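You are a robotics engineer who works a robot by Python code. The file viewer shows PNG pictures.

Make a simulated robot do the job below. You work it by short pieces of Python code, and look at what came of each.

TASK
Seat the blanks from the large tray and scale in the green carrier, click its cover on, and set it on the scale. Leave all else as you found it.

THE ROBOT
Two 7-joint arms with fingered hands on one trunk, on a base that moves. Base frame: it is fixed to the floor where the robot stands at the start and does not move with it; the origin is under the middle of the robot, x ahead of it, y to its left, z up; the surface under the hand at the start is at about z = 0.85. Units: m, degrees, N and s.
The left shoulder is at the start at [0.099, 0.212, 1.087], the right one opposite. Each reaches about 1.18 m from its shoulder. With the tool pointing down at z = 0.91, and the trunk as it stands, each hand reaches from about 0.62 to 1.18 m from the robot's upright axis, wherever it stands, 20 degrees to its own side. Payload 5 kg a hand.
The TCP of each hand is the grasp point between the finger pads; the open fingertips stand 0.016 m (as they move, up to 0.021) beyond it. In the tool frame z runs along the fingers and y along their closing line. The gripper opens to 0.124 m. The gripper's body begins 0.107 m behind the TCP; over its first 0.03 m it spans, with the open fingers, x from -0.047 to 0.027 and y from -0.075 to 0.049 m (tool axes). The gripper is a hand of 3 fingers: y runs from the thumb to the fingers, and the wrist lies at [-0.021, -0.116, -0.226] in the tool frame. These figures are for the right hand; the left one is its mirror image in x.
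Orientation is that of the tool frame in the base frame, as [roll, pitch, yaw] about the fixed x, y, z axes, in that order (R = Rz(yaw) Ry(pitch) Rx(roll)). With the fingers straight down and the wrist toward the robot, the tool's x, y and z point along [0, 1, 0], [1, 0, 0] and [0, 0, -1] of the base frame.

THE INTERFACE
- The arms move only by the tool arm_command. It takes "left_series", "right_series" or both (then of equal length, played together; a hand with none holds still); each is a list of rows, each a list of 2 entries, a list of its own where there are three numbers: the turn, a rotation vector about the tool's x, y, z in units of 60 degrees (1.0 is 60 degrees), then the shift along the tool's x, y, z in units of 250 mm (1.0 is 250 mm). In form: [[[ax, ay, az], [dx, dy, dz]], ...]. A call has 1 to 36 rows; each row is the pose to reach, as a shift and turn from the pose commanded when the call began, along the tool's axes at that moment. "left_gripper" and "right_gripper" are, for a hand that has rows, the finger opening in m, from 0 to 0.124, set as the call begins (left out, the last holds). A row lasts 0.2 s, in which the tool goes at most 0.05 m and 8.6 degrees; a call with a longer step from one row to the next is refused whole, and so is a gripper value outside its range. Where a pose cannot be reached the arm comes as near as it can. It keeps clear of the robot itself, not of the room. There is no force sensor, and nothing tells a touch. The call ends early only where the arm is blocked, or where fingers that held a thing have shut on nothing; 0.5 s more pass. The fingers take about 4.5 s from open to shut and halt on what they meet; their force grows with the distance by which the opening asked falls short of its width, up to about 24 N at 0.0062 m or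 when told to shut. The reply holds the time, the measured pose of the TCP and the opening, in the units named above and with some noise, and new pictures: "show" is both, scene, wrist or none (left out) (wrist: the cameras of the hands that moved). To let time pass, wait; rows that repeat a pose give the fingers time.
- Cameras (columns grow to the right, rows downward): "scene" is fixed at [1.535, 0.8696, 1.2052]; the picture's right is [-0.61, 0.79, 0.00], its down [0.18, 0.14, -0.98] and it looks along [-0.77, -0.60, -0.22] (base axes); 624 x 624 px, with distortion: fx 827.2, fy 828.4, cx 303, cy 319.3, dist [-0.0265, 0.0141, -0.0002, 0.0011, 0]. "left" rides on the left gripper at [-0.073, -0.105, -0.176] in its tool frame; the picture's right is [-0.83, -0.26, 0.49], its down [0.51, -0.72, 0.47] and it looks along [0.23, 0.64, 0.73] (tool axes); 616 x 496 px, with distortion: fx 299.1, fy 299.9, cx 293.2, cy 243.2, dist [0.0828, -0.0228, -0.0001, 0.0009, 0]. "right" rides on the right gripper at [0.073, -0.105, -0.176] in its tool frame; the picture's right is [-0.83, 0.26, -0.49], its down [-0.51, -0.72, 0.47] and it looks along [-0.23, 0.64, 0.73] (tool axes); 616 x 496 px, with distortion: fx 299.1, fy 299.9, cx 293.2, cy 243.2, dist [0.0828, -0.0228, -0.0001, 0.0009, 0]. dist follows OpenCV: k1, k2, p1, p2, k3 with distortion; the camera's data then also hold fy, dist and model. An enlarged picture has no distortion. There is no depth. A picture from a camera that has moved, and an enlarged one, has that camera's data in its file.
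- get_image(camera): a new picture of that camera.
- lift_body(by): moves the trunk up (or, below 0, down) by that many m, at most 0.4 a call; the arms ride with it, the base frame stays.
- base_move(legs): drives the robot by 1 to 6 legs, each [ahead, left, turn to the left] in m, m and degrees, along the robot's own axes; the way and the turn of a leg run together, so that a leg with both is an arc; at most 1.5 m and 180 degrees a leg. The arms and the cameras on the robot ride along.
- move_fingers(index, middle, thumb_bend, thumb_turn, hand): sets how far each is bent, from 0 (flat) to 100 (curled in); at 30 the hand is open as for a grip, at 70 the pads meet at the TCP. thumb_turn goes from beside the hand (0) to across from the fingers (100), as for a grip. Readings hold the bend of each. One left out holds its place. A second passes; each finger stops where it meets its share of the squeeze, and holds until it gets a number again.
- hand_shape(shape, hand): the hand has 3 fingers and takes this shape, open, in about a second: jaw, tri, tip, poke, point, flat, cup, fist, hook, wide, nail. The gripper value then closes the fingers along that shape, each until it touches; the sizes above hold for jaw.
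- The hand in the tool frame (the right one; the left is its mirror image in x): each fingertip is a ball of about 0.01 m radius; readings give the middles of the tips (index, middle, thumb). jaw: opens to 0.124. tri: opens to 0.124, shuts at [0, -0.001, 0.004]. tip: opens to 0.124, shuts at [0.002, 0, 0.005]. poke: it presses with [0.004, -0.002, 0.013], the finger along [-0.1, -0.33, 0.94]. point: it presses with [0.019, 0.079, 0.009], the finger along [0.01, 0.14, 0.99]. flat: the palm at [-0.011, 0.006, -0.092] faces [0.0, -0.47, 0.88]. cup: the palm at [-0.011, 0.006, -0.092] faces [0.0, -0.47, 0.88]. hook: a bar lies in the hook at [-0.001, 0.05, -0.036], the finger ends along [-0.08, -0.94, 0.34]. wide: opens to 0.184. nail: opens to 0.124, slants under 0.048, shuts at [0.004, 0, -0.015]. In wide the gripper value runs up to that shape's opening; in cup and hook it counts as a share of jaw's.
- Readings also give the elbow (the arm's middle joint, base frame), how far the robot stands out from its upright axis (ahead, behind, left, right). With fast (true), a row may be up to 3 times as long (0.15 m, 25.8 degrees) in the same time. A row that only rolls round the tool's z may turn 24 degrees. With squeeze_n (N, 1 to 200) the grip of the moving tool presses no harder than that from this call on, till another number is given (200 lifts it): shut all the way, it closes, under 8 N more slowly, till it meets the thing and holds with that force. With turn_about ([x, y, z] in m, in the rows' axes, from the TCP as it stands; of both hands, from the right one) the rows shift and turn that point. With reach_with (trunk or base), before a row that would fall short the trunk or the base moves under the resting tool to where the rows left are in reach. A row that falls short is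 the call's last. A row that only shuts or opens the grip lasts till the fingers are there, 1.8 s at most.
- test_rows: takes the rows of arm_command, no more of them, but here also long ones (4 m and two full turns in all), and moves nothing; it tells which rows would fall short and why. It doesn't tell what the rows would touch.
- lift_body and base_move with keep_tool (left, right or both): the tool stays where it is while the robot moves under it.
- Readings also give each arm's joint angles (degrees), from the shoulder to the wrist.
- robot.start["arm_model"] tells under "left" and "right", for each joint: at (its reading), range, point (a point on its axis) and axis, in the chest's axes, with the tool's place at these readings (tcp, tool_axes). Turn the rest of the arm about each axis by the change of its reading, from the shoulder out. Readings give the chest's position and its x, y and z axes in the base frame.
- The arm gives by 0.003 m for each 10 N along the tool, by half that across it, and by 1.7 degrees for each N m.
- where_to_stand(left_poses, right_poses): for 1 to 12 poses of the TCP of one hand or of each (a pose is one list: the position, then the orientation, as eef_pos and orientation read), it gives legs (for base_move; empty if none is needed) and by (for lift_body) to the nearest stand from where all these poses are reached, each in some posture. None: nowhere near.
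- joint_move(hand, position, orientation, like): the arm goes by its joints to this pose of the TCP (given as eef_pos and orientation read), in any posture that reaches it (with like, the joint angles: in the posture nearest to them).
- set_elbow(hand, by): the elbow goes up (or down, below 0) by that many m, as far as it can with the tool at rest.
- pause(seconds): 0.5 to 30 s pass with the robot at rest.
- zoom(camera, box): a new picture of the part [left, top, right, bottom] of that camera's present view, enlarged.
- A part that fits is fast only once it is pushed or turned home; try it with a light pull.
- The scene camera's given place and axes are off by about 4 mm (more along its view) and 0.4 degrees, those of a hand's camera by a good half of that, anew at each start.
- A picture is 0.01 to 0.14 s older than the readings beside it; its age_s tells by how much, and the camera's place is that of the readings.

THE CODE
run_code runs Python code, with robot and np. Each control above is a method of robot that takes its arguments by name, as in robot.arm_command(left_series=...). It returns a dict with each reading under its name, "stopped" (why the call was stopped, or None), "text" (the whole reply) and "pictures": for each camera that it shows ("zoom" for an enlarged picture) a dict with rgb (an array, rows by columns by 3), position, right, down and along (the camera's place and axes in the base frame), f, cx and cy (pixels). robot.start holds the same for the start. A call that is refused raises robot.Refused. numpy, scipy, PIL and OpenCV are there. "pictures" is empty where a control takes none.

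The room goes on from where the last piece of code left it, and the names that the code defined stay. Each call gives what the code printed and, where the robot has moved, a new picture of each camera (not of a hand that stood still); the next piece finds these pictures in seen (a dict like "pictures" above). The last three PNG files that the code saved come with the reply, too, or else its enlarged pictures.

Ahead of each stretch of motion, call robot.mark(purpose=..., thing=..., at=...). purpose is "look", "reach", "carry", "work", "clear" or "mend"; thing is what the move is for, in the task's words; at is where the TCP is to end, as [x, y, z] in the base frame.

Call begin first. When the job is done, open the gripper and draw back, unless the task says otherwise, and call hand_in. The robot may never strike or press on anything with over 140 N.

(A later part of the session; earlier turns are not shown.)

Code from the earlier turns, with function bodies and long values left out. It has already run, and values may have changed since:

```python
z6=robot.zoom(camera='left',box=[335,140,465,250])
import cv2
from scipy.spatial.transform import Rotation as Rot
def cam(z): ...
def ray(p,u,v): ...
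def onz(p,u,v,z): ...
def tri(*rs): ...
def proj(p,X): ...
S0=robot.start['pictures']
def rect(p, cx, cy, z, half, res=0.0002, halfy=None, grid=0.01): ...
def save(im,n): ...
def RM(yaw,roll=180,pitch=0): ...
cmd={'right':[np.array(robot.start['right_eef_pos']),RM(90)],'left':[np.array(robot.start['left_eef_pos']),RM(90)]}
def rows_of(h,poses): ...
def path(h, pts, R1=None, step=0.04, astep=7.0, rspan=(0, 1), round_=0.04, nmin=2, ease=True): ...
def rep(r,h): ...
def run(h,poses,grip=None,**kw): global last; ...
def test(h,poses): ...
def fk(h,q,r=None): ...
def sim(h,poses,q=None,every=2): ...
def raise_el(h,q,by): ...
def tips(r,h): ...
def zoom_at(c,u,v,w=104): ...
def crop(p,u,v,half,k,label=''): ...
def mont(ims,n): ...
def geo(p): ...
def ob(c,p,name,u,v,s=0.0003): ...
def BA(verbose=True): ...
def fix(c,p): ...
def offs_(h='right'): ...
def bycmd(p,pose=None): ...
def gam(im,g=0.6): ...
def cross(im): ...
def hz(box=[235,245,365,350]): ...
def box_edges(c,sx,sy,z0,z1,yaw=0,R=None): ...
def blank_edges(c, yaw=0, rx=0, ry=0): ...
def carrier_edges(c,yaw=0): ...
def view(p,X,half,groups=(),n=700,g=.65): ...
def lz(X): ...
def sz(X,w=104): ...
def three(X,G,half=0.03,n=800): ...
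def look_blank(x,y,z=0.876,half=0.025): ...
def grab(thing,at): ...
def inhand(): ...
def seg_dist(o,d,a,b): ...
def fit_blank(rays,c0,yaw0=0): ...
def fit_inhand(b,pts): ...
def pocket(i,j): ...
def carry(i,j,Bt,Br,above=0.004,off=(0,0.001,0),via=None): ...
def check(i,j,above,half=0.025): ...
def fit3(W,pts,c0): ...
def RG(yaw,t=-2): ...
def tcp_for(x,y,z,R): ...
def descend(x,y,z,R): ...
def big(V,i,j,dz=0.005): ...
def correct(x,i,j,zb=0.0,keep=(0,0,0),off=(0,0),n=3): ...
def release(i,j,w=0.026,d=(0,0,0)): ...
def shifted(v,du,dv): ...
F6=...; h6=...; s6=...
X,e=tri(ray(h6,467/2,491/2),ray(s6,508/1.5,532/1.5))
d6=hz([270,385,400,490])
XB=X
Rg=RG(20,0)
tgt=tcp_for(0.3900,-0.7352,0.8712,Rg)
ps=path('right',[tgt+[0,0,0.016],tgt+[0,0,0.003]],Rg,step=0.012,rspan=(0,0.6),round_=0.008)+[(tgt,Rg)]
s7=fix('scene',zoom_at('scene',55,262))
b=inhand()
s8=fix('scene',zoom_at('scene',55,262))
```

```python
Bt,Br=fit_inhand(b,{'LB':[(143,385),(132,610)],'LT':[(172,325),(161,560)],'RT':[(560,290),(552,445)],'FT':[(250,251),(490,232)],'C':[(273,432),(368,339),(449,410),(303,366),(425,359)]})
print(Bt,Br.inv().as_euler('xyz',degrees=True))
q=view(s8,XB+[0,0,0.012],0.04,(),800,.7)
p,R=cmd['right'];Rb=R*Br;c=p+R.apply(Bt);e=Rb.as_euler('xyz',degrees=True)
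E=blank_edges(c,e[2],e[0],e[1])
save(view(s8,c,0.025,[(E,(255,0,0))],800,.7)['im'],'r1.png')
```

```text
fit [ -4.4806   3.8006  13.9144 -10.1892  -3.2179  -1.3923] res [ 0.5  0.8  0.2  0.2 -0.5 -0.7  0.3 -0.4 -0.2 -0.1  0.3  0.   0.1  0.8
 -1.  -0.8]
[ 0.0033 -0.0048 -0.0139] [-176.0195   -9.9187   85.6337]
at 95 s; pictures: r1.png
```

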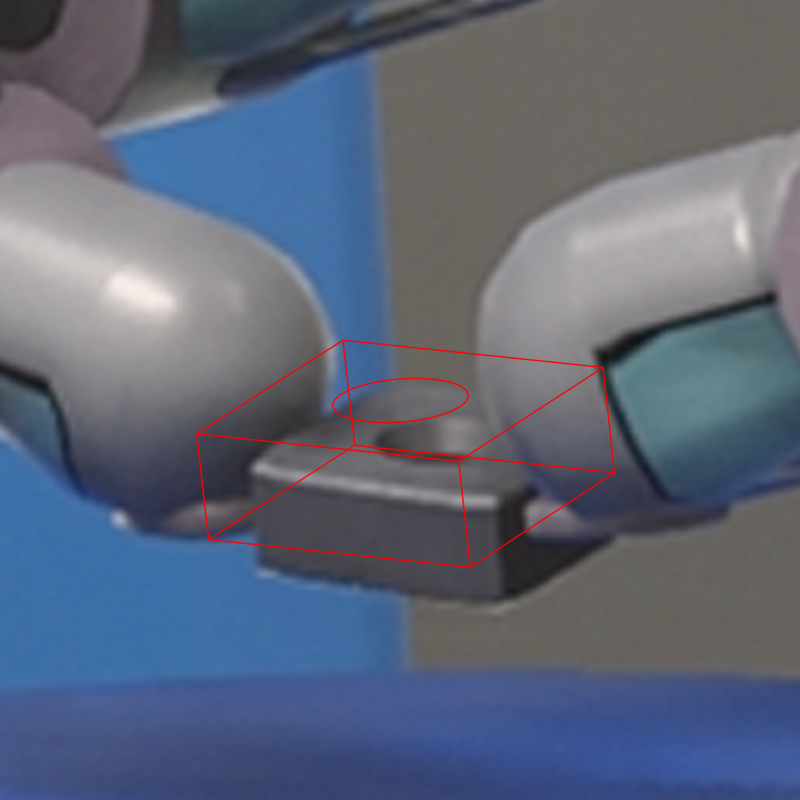

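```python
Bt=np.array([0.0028,-0.0041,-0.0127])
Rt=Rot.from_euler('xyz',[-179.0,-11,86.2],degrees=True)
tgt=pocket(-1,1)+[0,0.001,0.007+0.007]-Rt.apply(Bt);p=cmd['right'][0]
ps=path('right',[p+[0.01,0.012,0.04],(0.66,-0.42,0.93),tgt+[-0.004,-0.02,0.04],tgt+[0,0,0.003]],Rt,step=0.036,rspan=(0.03,0.9),round_=0.15)+[(tgt,Rt)]
print(len(ps));t_=test('right',ps[:36])
if len(ps)<=36 and 'every row' in t_['text']:
    r=run('right',ps)
    V=check(-1,1,0.006,0.025)
```

```text
35
every row is in reach
right fingertips at the last pose, as now bent (base frame): [[0.795, 0.25, 0.884], [0.776, 0.224, 0.933], [0.762, 0.249, 0.886]]
t 102.1 stopped None | pos [0.7818, 0.2498, 0.8686] cmd [0.7801 0.2493 0.8683] ori [-179.0, -10.9, 86.2] w 0.0125
  tips [[0.0062, 0.0138, -0.0153], [-0.0119, -0.0039, -0.0683], [0.003, -0.0195, -0.0167]] bend [74.0, 99.0, 50.0, 100.0] 
  q [126.8, 7.7, -92.6, 90.7, -125.2, 77.3, -84.6] elbow [0.575, -0.2376, 1.1066] chest [0.0806, 0.0005, 1.1105] base [-0.0018, 0.0024, -0.0]
at 102 s; pictures: scene, right, r1.png, r2.png, r3.png
```

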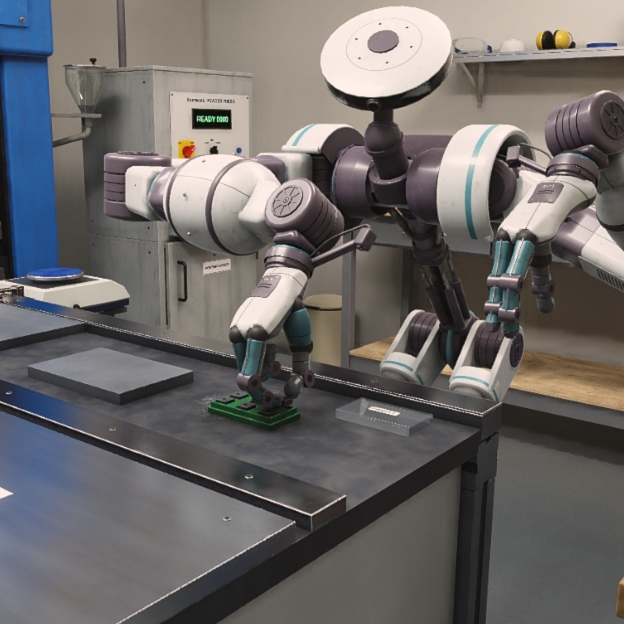

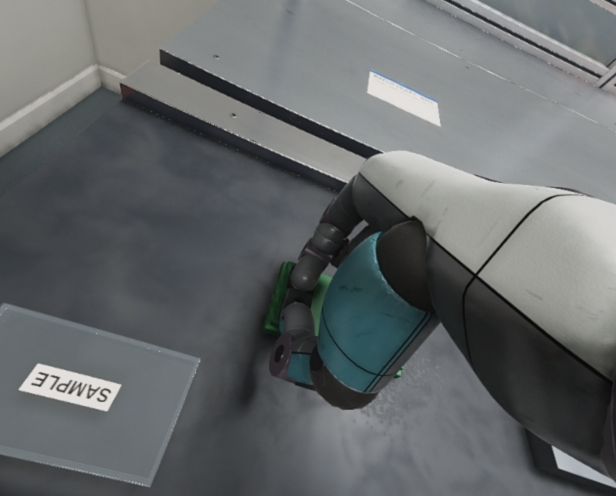

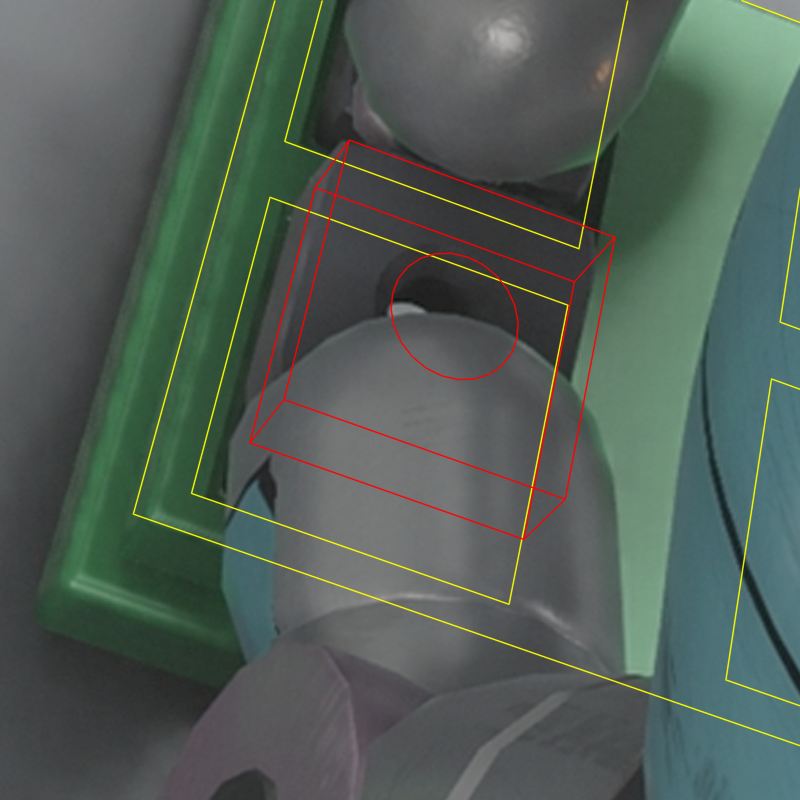

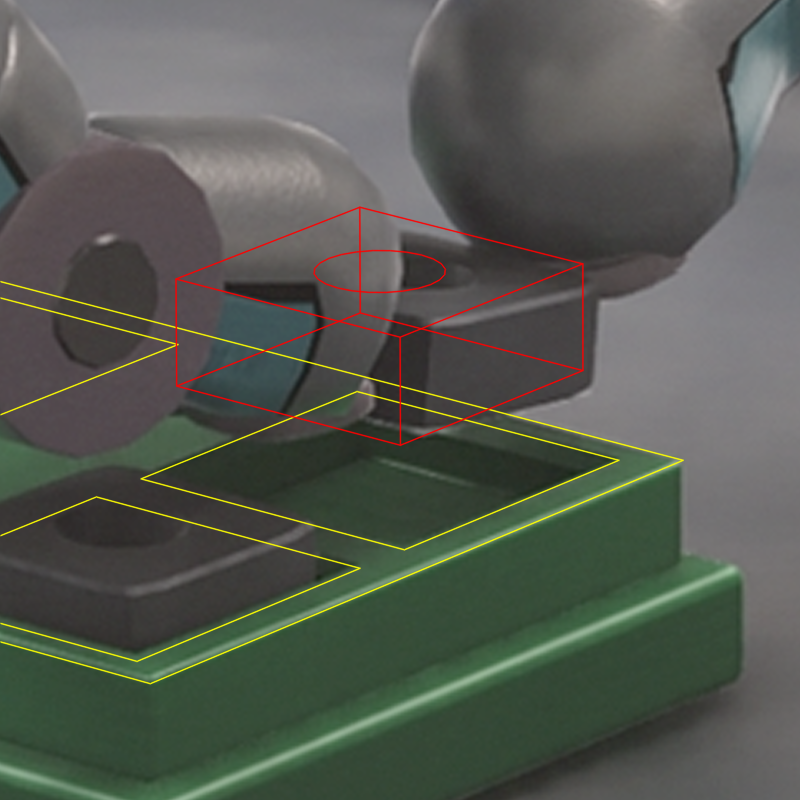

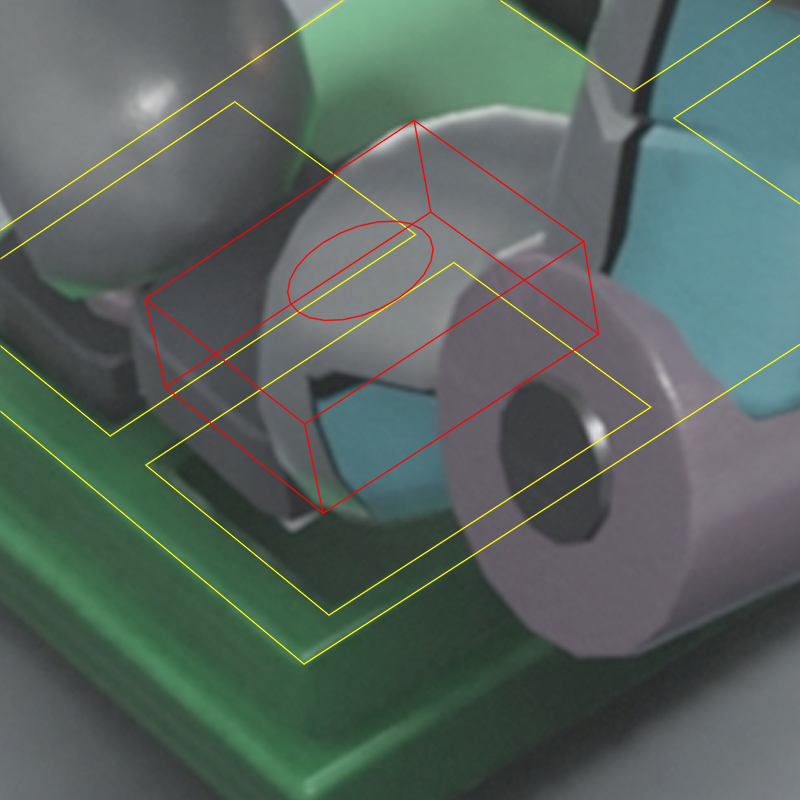

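```python
V2=[shifted(V[0],15,2),shifted(V[1],0,-2),shifted(V[2],1,-3)]
x=fit3(V2,[{'LB':[(290,222),(247,385)],'LT':[(312,210),(278,360)],'RT':[(597,260),(574,380)],'FT':[(400,153),(500,183)],'C':[(376,295),(435,250),(503,315)]},
 {'LT':[(455,325),(580,298)],'LB':[(450,422),(575,392)],'vFL':[(430,335),(425,420)],'vNL':[(599,290),(594,380)],'NT':[(410,232),(470,246)]},
 {'LT':[(145,345),(255,437)],'LB':[(170,430),(270,508)],'vNL':[(285,470),(291,515)]}],pocket(-1,1))
```

```text
top centre/mm, angles [-0.3716  2.1253 13.2051 -1.1262 -6.2059  0.7704] 
bottom centre [0.3868 1.9979 6.2475] 
res [ 0.6  0.  -0.7 -4.1 -2.  -3.6 -1.3 -3.8 -2.1 -3.4  0.9 -0.   2.3  0.1
  1.2 -0.1  1.2  1.3  2.8 -0.   1.4  2.2  0.   3.4 -1.3 -1.7 -2.5]
at 102 s; pictures: none, as the robot has not moved
```

```python
correct(x,-1,1,zb=0.0021,keep=(-0.5,-5,0.3),off=(0.0001,0.0002),n=2)
V=check(-1,1,0.002,0.025)
```

```text
t 103.2 stopped None | pos [0.7815, 0.2466, 0.8667] cmd [0.7797 0.2476 0.8641] ori [-177.9, -11.7, 85.6] w 0.0125
  tips [[0.0062, 0.0138, -0.0153], [-0.0119, -0.0039, -0.0683], [0.003, -0.0195, -0.0167]] bend [74.0, 99.0, 50.0, 100.0] 
  q [126.3, 8.2, -92.2, 90.5, -124.4, 76.8, -84.8] elbow [0.5741, -0.2423, 1.1003] chest [0.0807, 0.0004, 1.1105] base [-0.0018, 0.0024, -0.0]
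at 103 s; pictures: scene, right, r1.png, r2.png, r3.png
```

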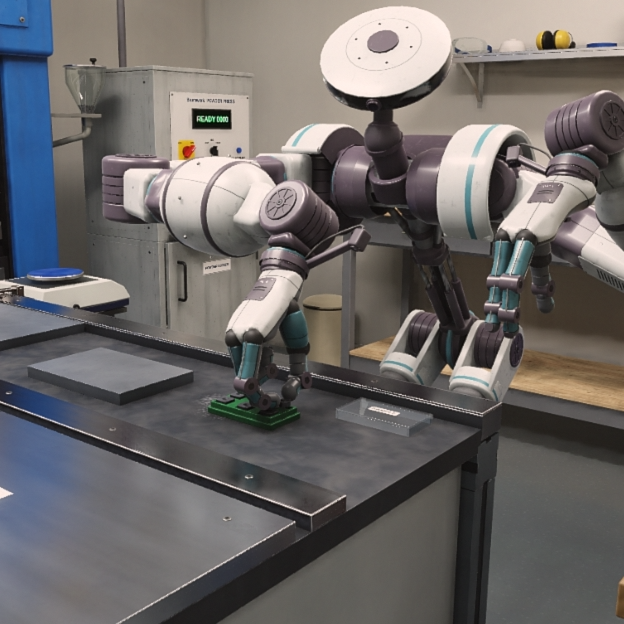

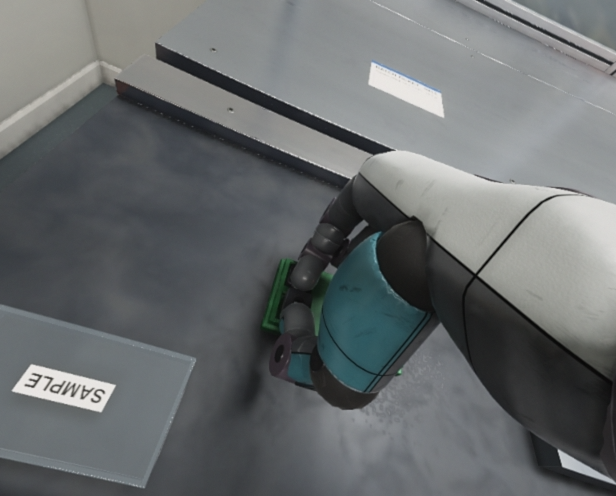

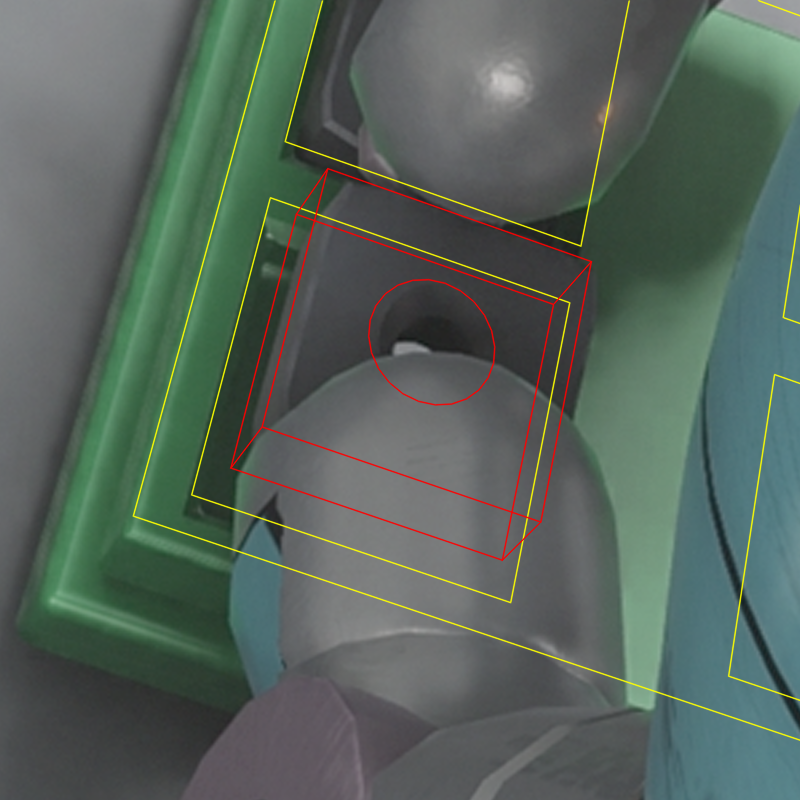

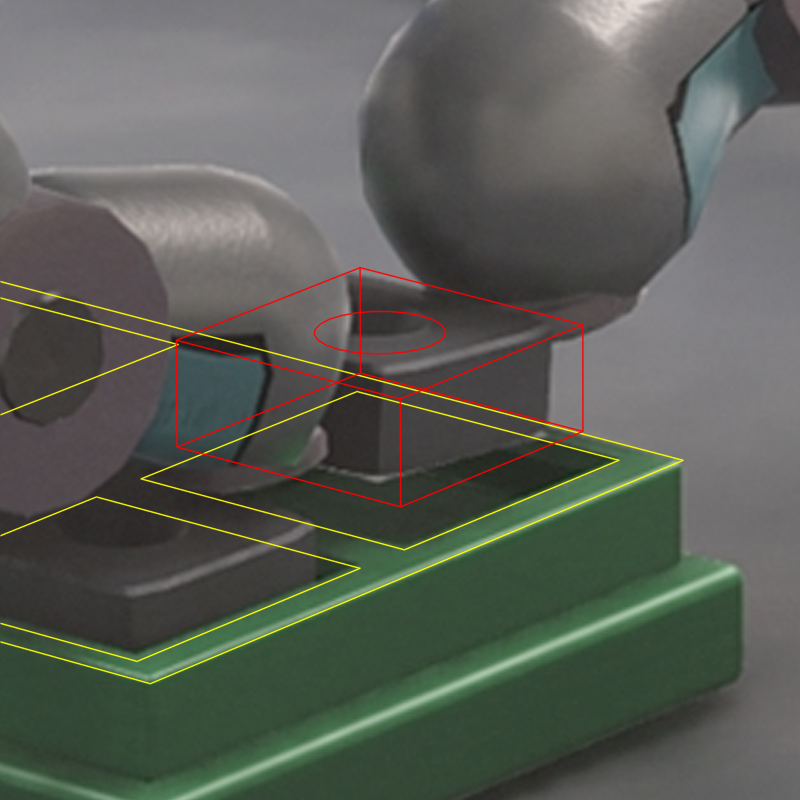

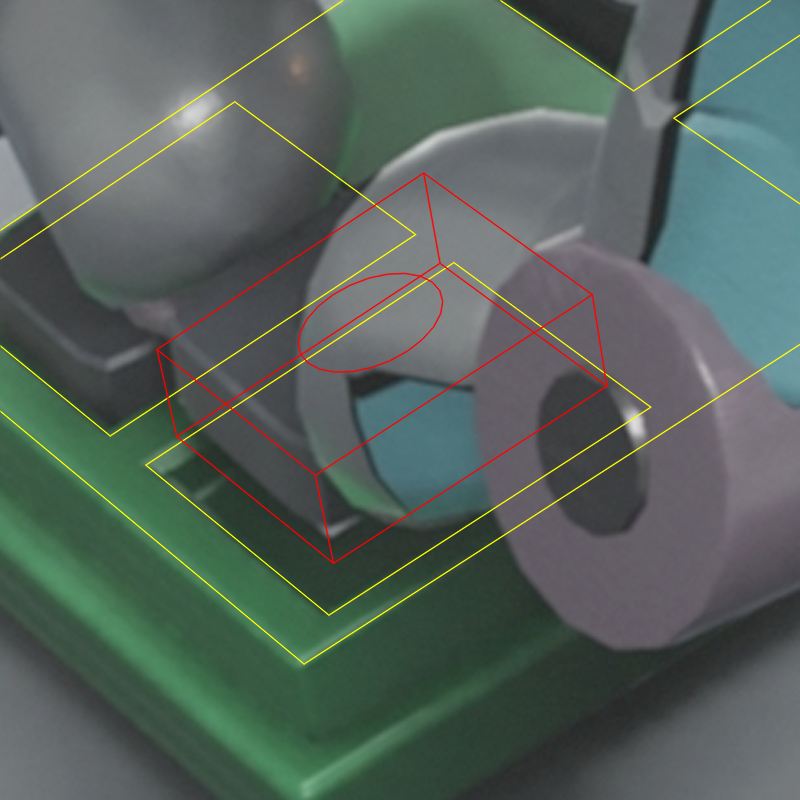

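```python
p,R=cmd['right']
r=run('right',[(p+[-0.0009,0.0004,-0.0002],R),(p+[-0.0012,0.0005,-0.0004],R)])
V=check(-1,1,0.002,0.025)
```

```text
t 103.7 stopped None | pos [0.7803, 0.2482, 0.8647] cmd [0.7785 0.2481 0.8637] ori [-177.8, -11.7, 85.7] w 0.0109
  tips [[0.0058, 0.0145, -0.0135], [-0.0119, -0.0039, -0.0683], [0.003, -0.0195, -0.0167]] bend [74.0, 99.0, 50.0, 100.0] 
  q [126.3, 8.2, -92.2, 90.7, -124.5, 76.9, -84.6] elbow [0.5745, -0.2456, 1.0998] chest [0.0807, 0.0005, 1.1105] base [-0.0018, 0.0024, -0.0]
at 104 s; pictures: scene, r1.png, r2.png, r3.png
```

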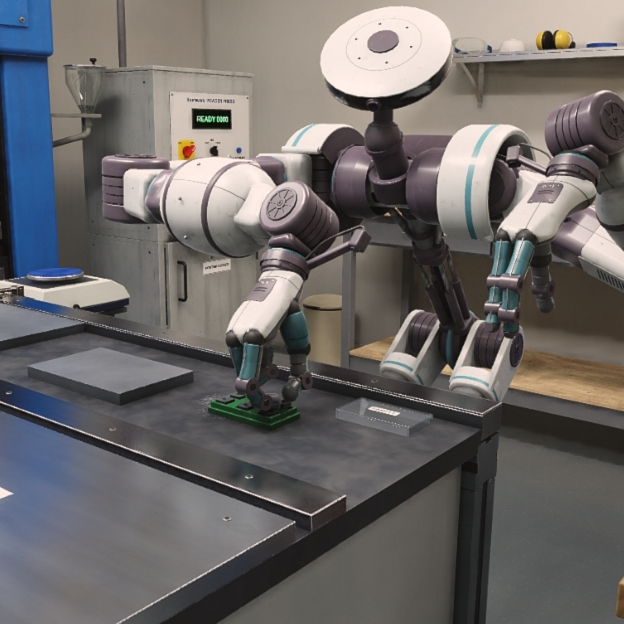

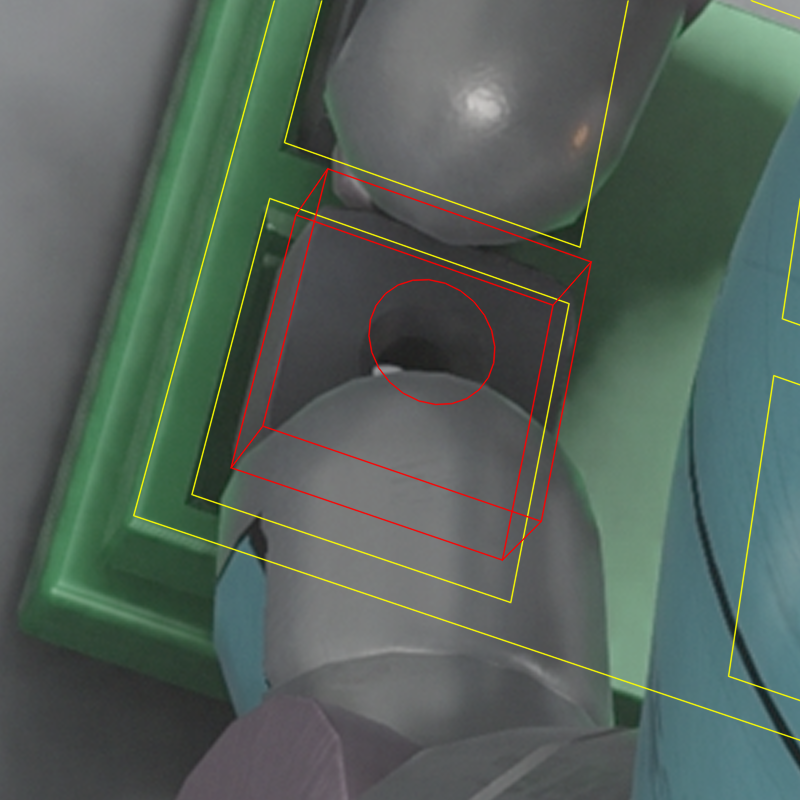

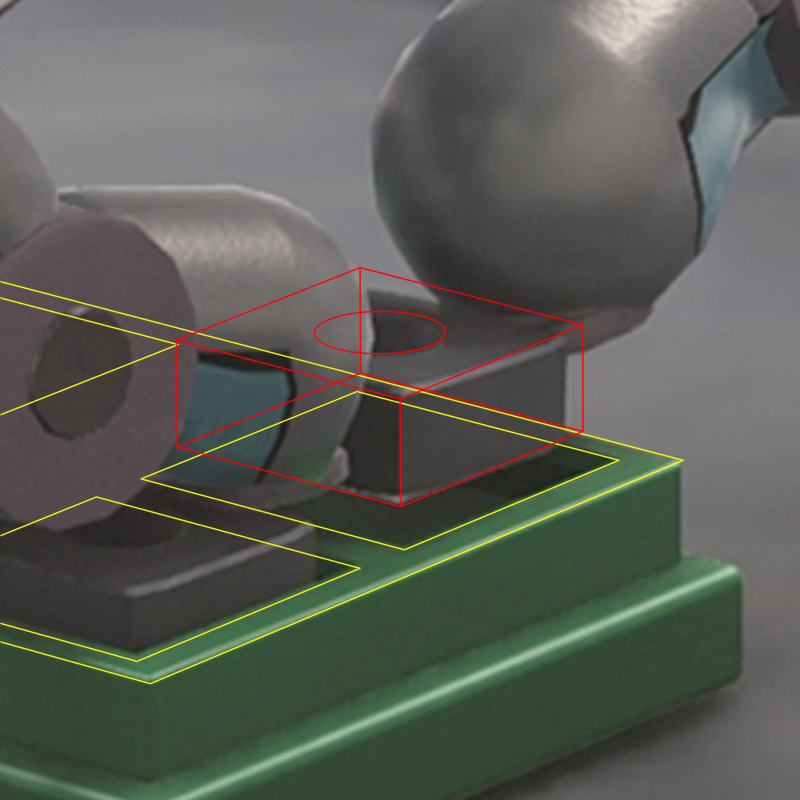

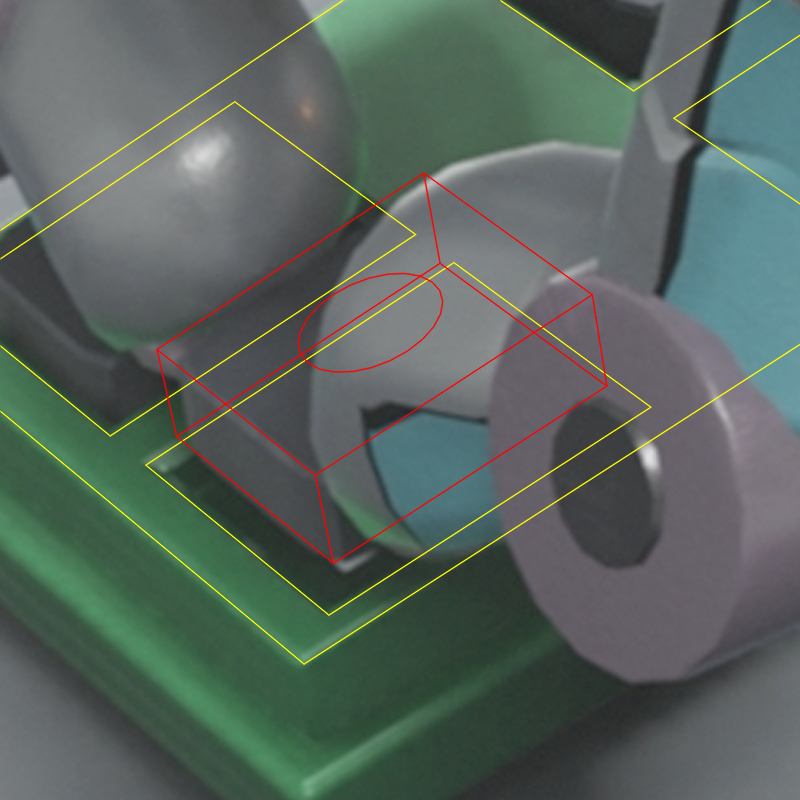

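```python
V=release(-1,1,0.020,(0,0.0003,0.0002))
```

```text
t 104.8 stopped None | pos [0.7791, 0.2473, 0.8638] cmd [0.7785 0.2484 0.8639] ori [-177.8, -11.7, 85.7] w 0.0196
  tips [[0.0046, 0.0203, -0.014], [-0.0116, -0.0041, -0.0585], [0.0025, -0.0218, -0.0169]] bend [72.0, 94.0, 50.0, 100.0] 
  q [126.3, 8.3, -92.3, 90.9, -124.5, 77.0, -84.5] elbow [0.5761, -0.2462, 1.1017] chest [0.0807, 0.0006, 1.1105] base [-0.0018, 0.0024, -0.0]
at 105 s; pictures: scene, right, r1.png, r2.png, r3.png
```

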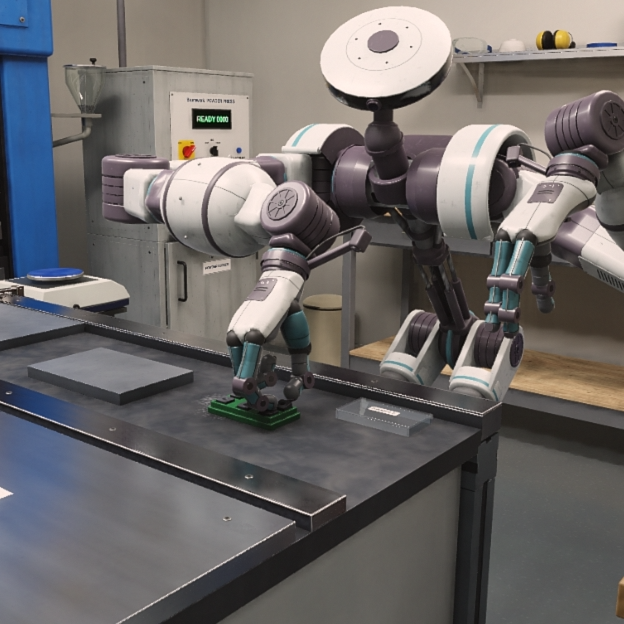

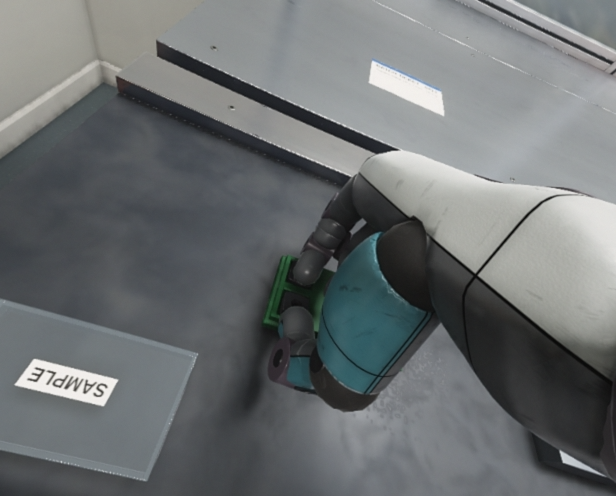

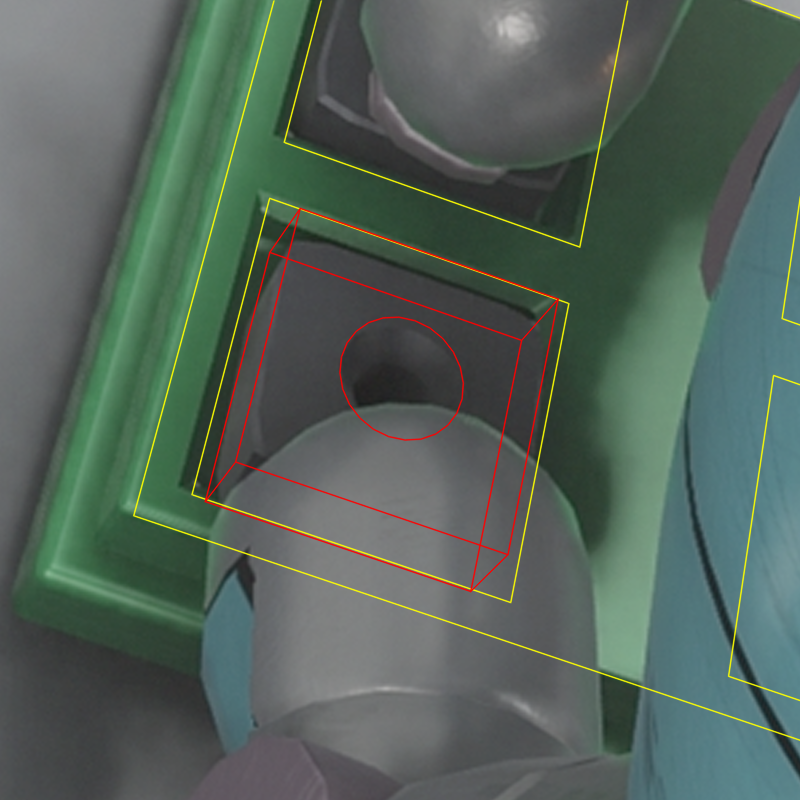

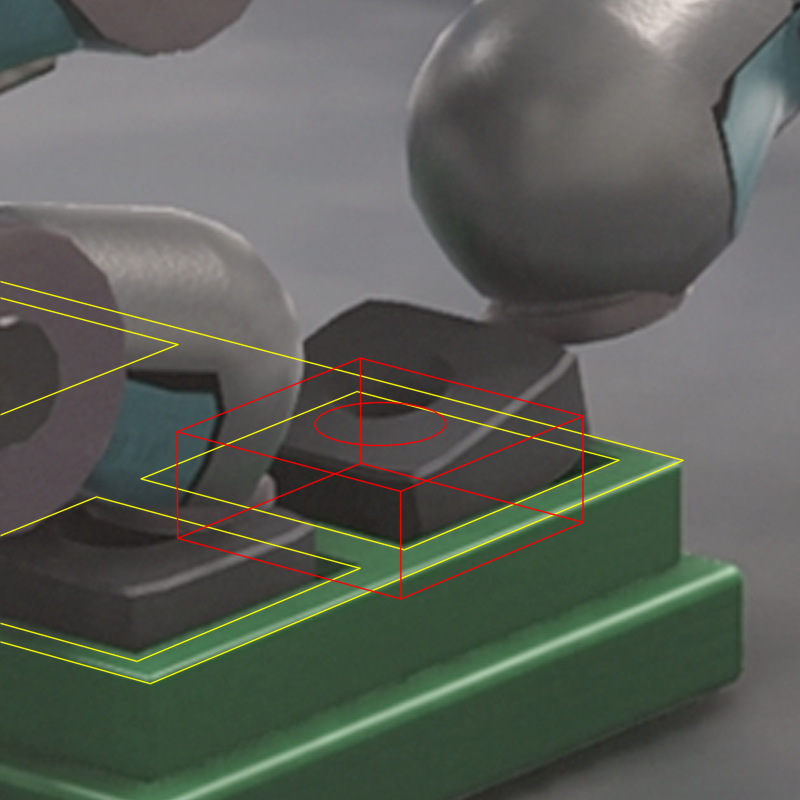

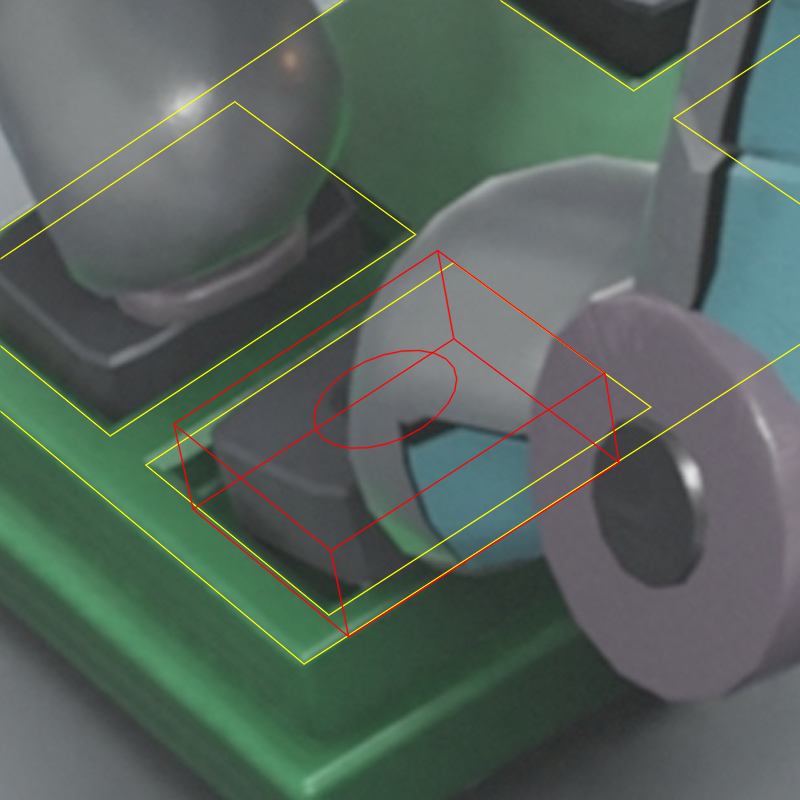

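```python
p,R=cmd['right']
robot.mark(purpose='mend',thing='last blank, resting on the rim of its pocket',at=list(map(float,p+[0.0045,0,0])))
piv=pocket(-1,1)+[-0.011,0,0.005];ps=[]
for s,dx in ((0.6,0.001),(1,0.0028),(1,0.0045)):
    D=Rot.from_euler('y',-2.5*s,degrees=True);ps.append((piv+[dx,0,0]+D.apply(p-piv),D*R))
r=run('right',ps)
V=check(-1,1,-0.004,0.025)
```

```text
t 105.9 stopped None | pos [0.7841, 0.2475, 0.8647] cmd [0.7833 0.2484 0.8645] ori [179.7, -11.5, 86.1] w 0.0205
  tips [[0.0046, 0.0203, -0.014], [-0.0118, -0.005, -0.0568], [0.0025, -0.0218, -0.0169]] bend [72.0, 93.0, 50.0, 100.0] 
  q [126.5, 8.2, -93.1, 91.4, -127.0, 76.7, -83.5] elbow [0.5737, -0.2432, 1.1036] chest [0.0808, 0.0007, 1.1105] base [-0.0018, 0.0024, -0.0]
at 106 s; pictures: scene, right, r1.png, r2.png, r3.png
```

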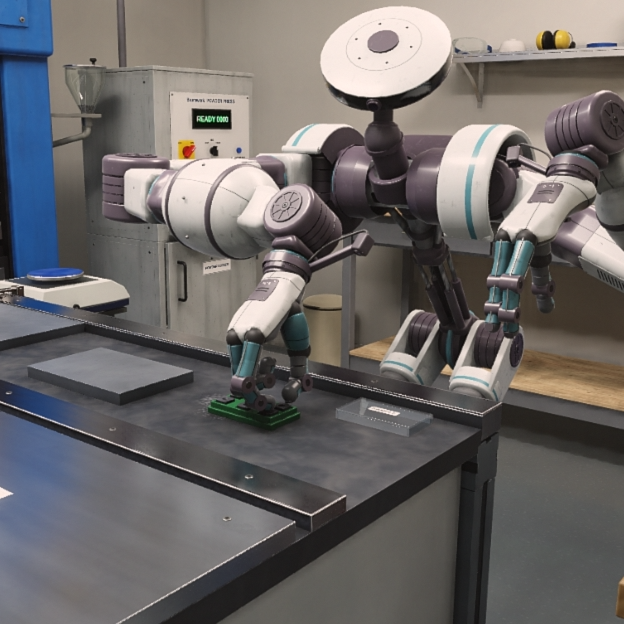

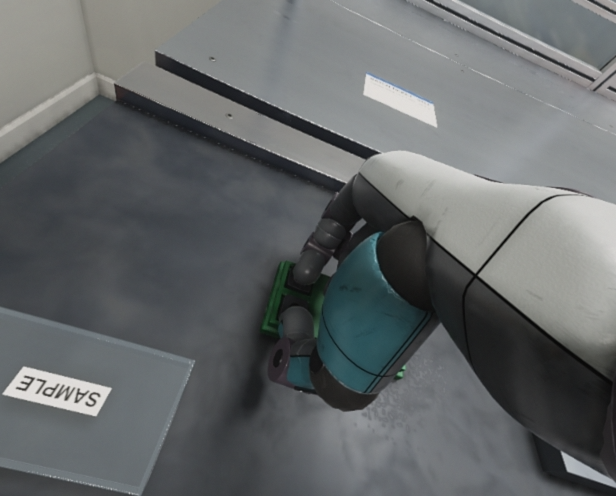

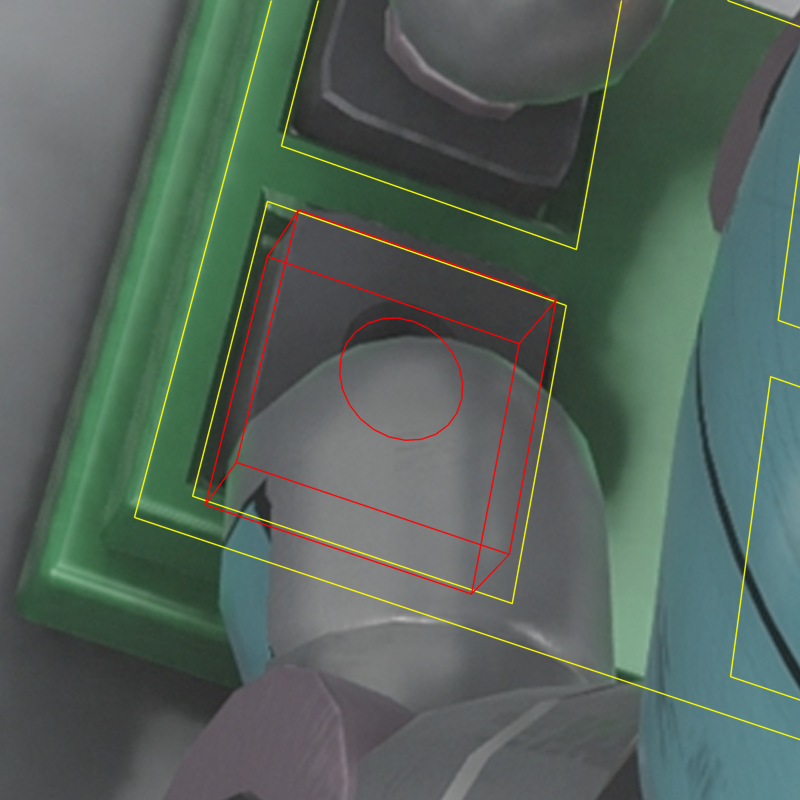

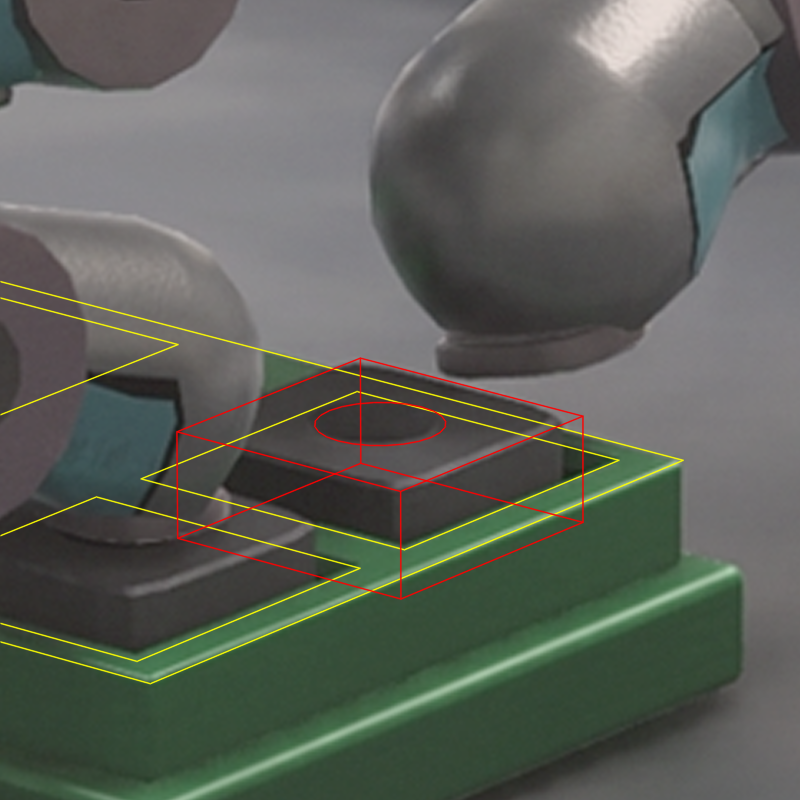

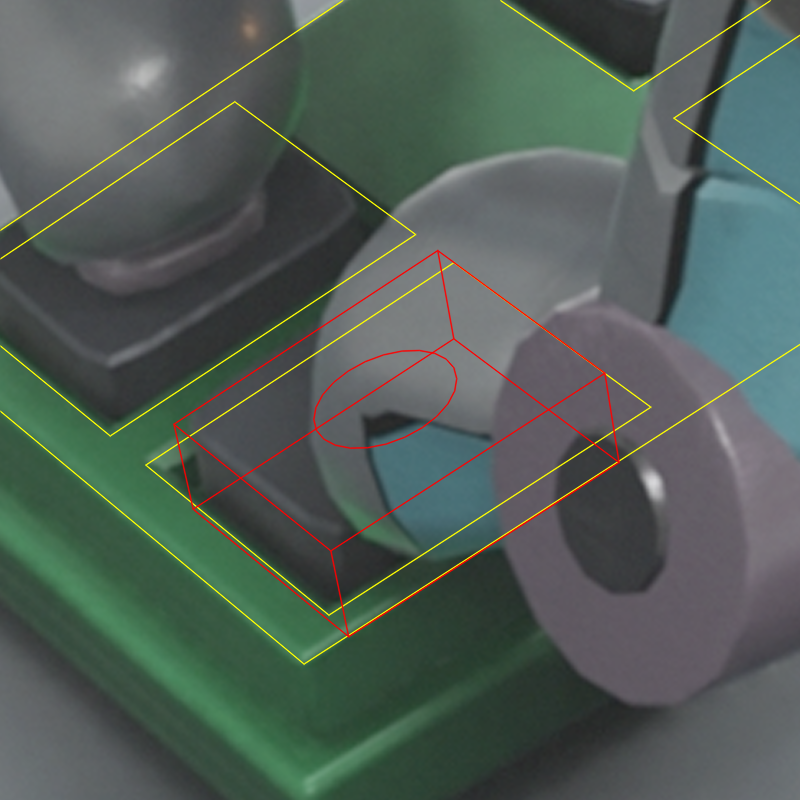

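```python
cv=hz([0,290,256,496])
save(gam(rect(cv,0.70,0.33,0.8634,0.04,0.0001,0.05,grid=0.005),.9),'r1.png')
CV0=np.array([0.700,0.3497,0.8634])
sc_=sz(CV0,110);save(view(sc_,CV0-[0,0,.005],0.065,(),1300,.7)['im'][380:900],'r2.png')
L6=fix('left',z6)
print('rail edge',onz(L6,160,498,0.870),onz(L6,616,243,0.870))
lc=lz(CV0);lc=fix('left',{**cam(robot.zoom(camera='left',box=[335,140,465,250])),**{k:S0['left'][k] for k in('position','right','down','along')}})
save(gam(rect(lc,0.69,0.35,0.8634,0.05,0.00013,0.07,grid=0.01),.9),'r3.png')
for yaw in (0,180):
    ps=path('left',[(0.70,0.35,0.92),(0.70,0.35,0.868),(0.70,0.35,0.91),(0.789,0.213,0.91),(0.789,0.213,0.875)],RM(yaw),rspan=(0,0.35))
    sim('left',ps,every=6);test('left',ps[::2]+[ps[-1]])
```

```text
rail edge [0.6488 0.4078 0.87  ] [0.6476 0.2941 0.87  ]
[0.5665 0.4648 0.9808] elbow [0.1554 0.6541 0.9207] q [ 44.  66.  24. 129.  70. -98.  25.]
[0.6121 0.4256 0.96  ] elbow [0.2019 0.6477 0.9264] q [ 57.  65.   8. 117.  88. -90. -10.]
[0.6614 0.3832 0.9376] elbow [0.3141 0.5951 0.9073] q [  77.   54.  -12.  101.   98. -104.  -45.]
[0.6998 0.3501 0.8973] elbow [0.3551 0.5597 0.8914] q [  81.   48.  -18.   95.   96. -106.  -55.]
[0.7171 0.3237 0.9097] elbow [0.3802 0.5419 0.8952] q [  84.   45.  -20.   94.   94. -107.  -53.]
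[0.7545 0.2661 0.91  ] elbow [0.4223 0.5013 0.8966] q [  89.   39.  -24.   90.   90. -106.  -51.]
[0.7888 0.2132 0.895 ] elbow [0.4526 0.4622 0.8954] q [  91.   33.  -28.   86.   86. -103.  -51.]
[0.789 0.213 0.875] elbow [0.4465 0.463  0.8861] q [  90.   34.  -28.   86.   86. -102.  -52.]
every row is in reach
left fingertips at the last pose, as now bent (base frame): [[0.781, 0.142, 0.871], [0.806, 0.142, 0.87], [0.79, 0.285, 0.873]]
[0.5665 0.4648 0.9808] elbow [0.1555 0.6552 0.9235] q [ 44.  66.  24. 130.  69. -98.  28.]
[0.6121 0.4256 0.96  ] elbow [0.2521 0.641  0.9488] q [  72.   65.  -14.  131.   48. -116.   70.]
[0.6614 0.3832 0.9376] elbow [0.3853 0.5418 0.9023] q [  86.   46.  -30.  119.   29. -145.   99.]
[0.6998 0.3501 0.8973] elbow [0.4161 0.4959 0.8798] q [  87.   39.  -34.  111.   23. -147.  106.]
[0.7171 0.3237 0.9097] elbow [0.4406 0.4726 0.8879] q [  90.   35.  -36.  108.   22. -148.  107.]
[0.7545 0.2661 0.91  ] elbow [0.478  0.4213 0.8952] q [  94.   29.  -40.  101.   20. -148.  108.]
[0.7888 0.2132 0.895 ] elbow [0.5019 0.3733 0.8977] q [  96.   23.  -43.   94.   18. -145.  110.]
[0.789 0.213 0.875] elbow [0.4958 0.3741 0.8866] q [  94.   23.  -43.   94.   17. -144.  111.]
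left hand would fall short: row 9, 10, 11, 12, 13, 14, 15, 16, 17, 18, 19, 20, 21 (row 9: the arm would meet the other arm; short by 0.004 m and 0.0 degrees; the last pose is in reach with the trunk moved by -0.05 m; with reach_with the robot looks for a place from which the rows are in reach)
left fingertips at the last pose, as now bent (base frame): [[0.799, 0.284, 0.871], [0.774, 0.284, 0.87], [0.79, 0.141, 0.873]]
at 106 s; pictures: scene, r1.png, r2.png, r3.png
```

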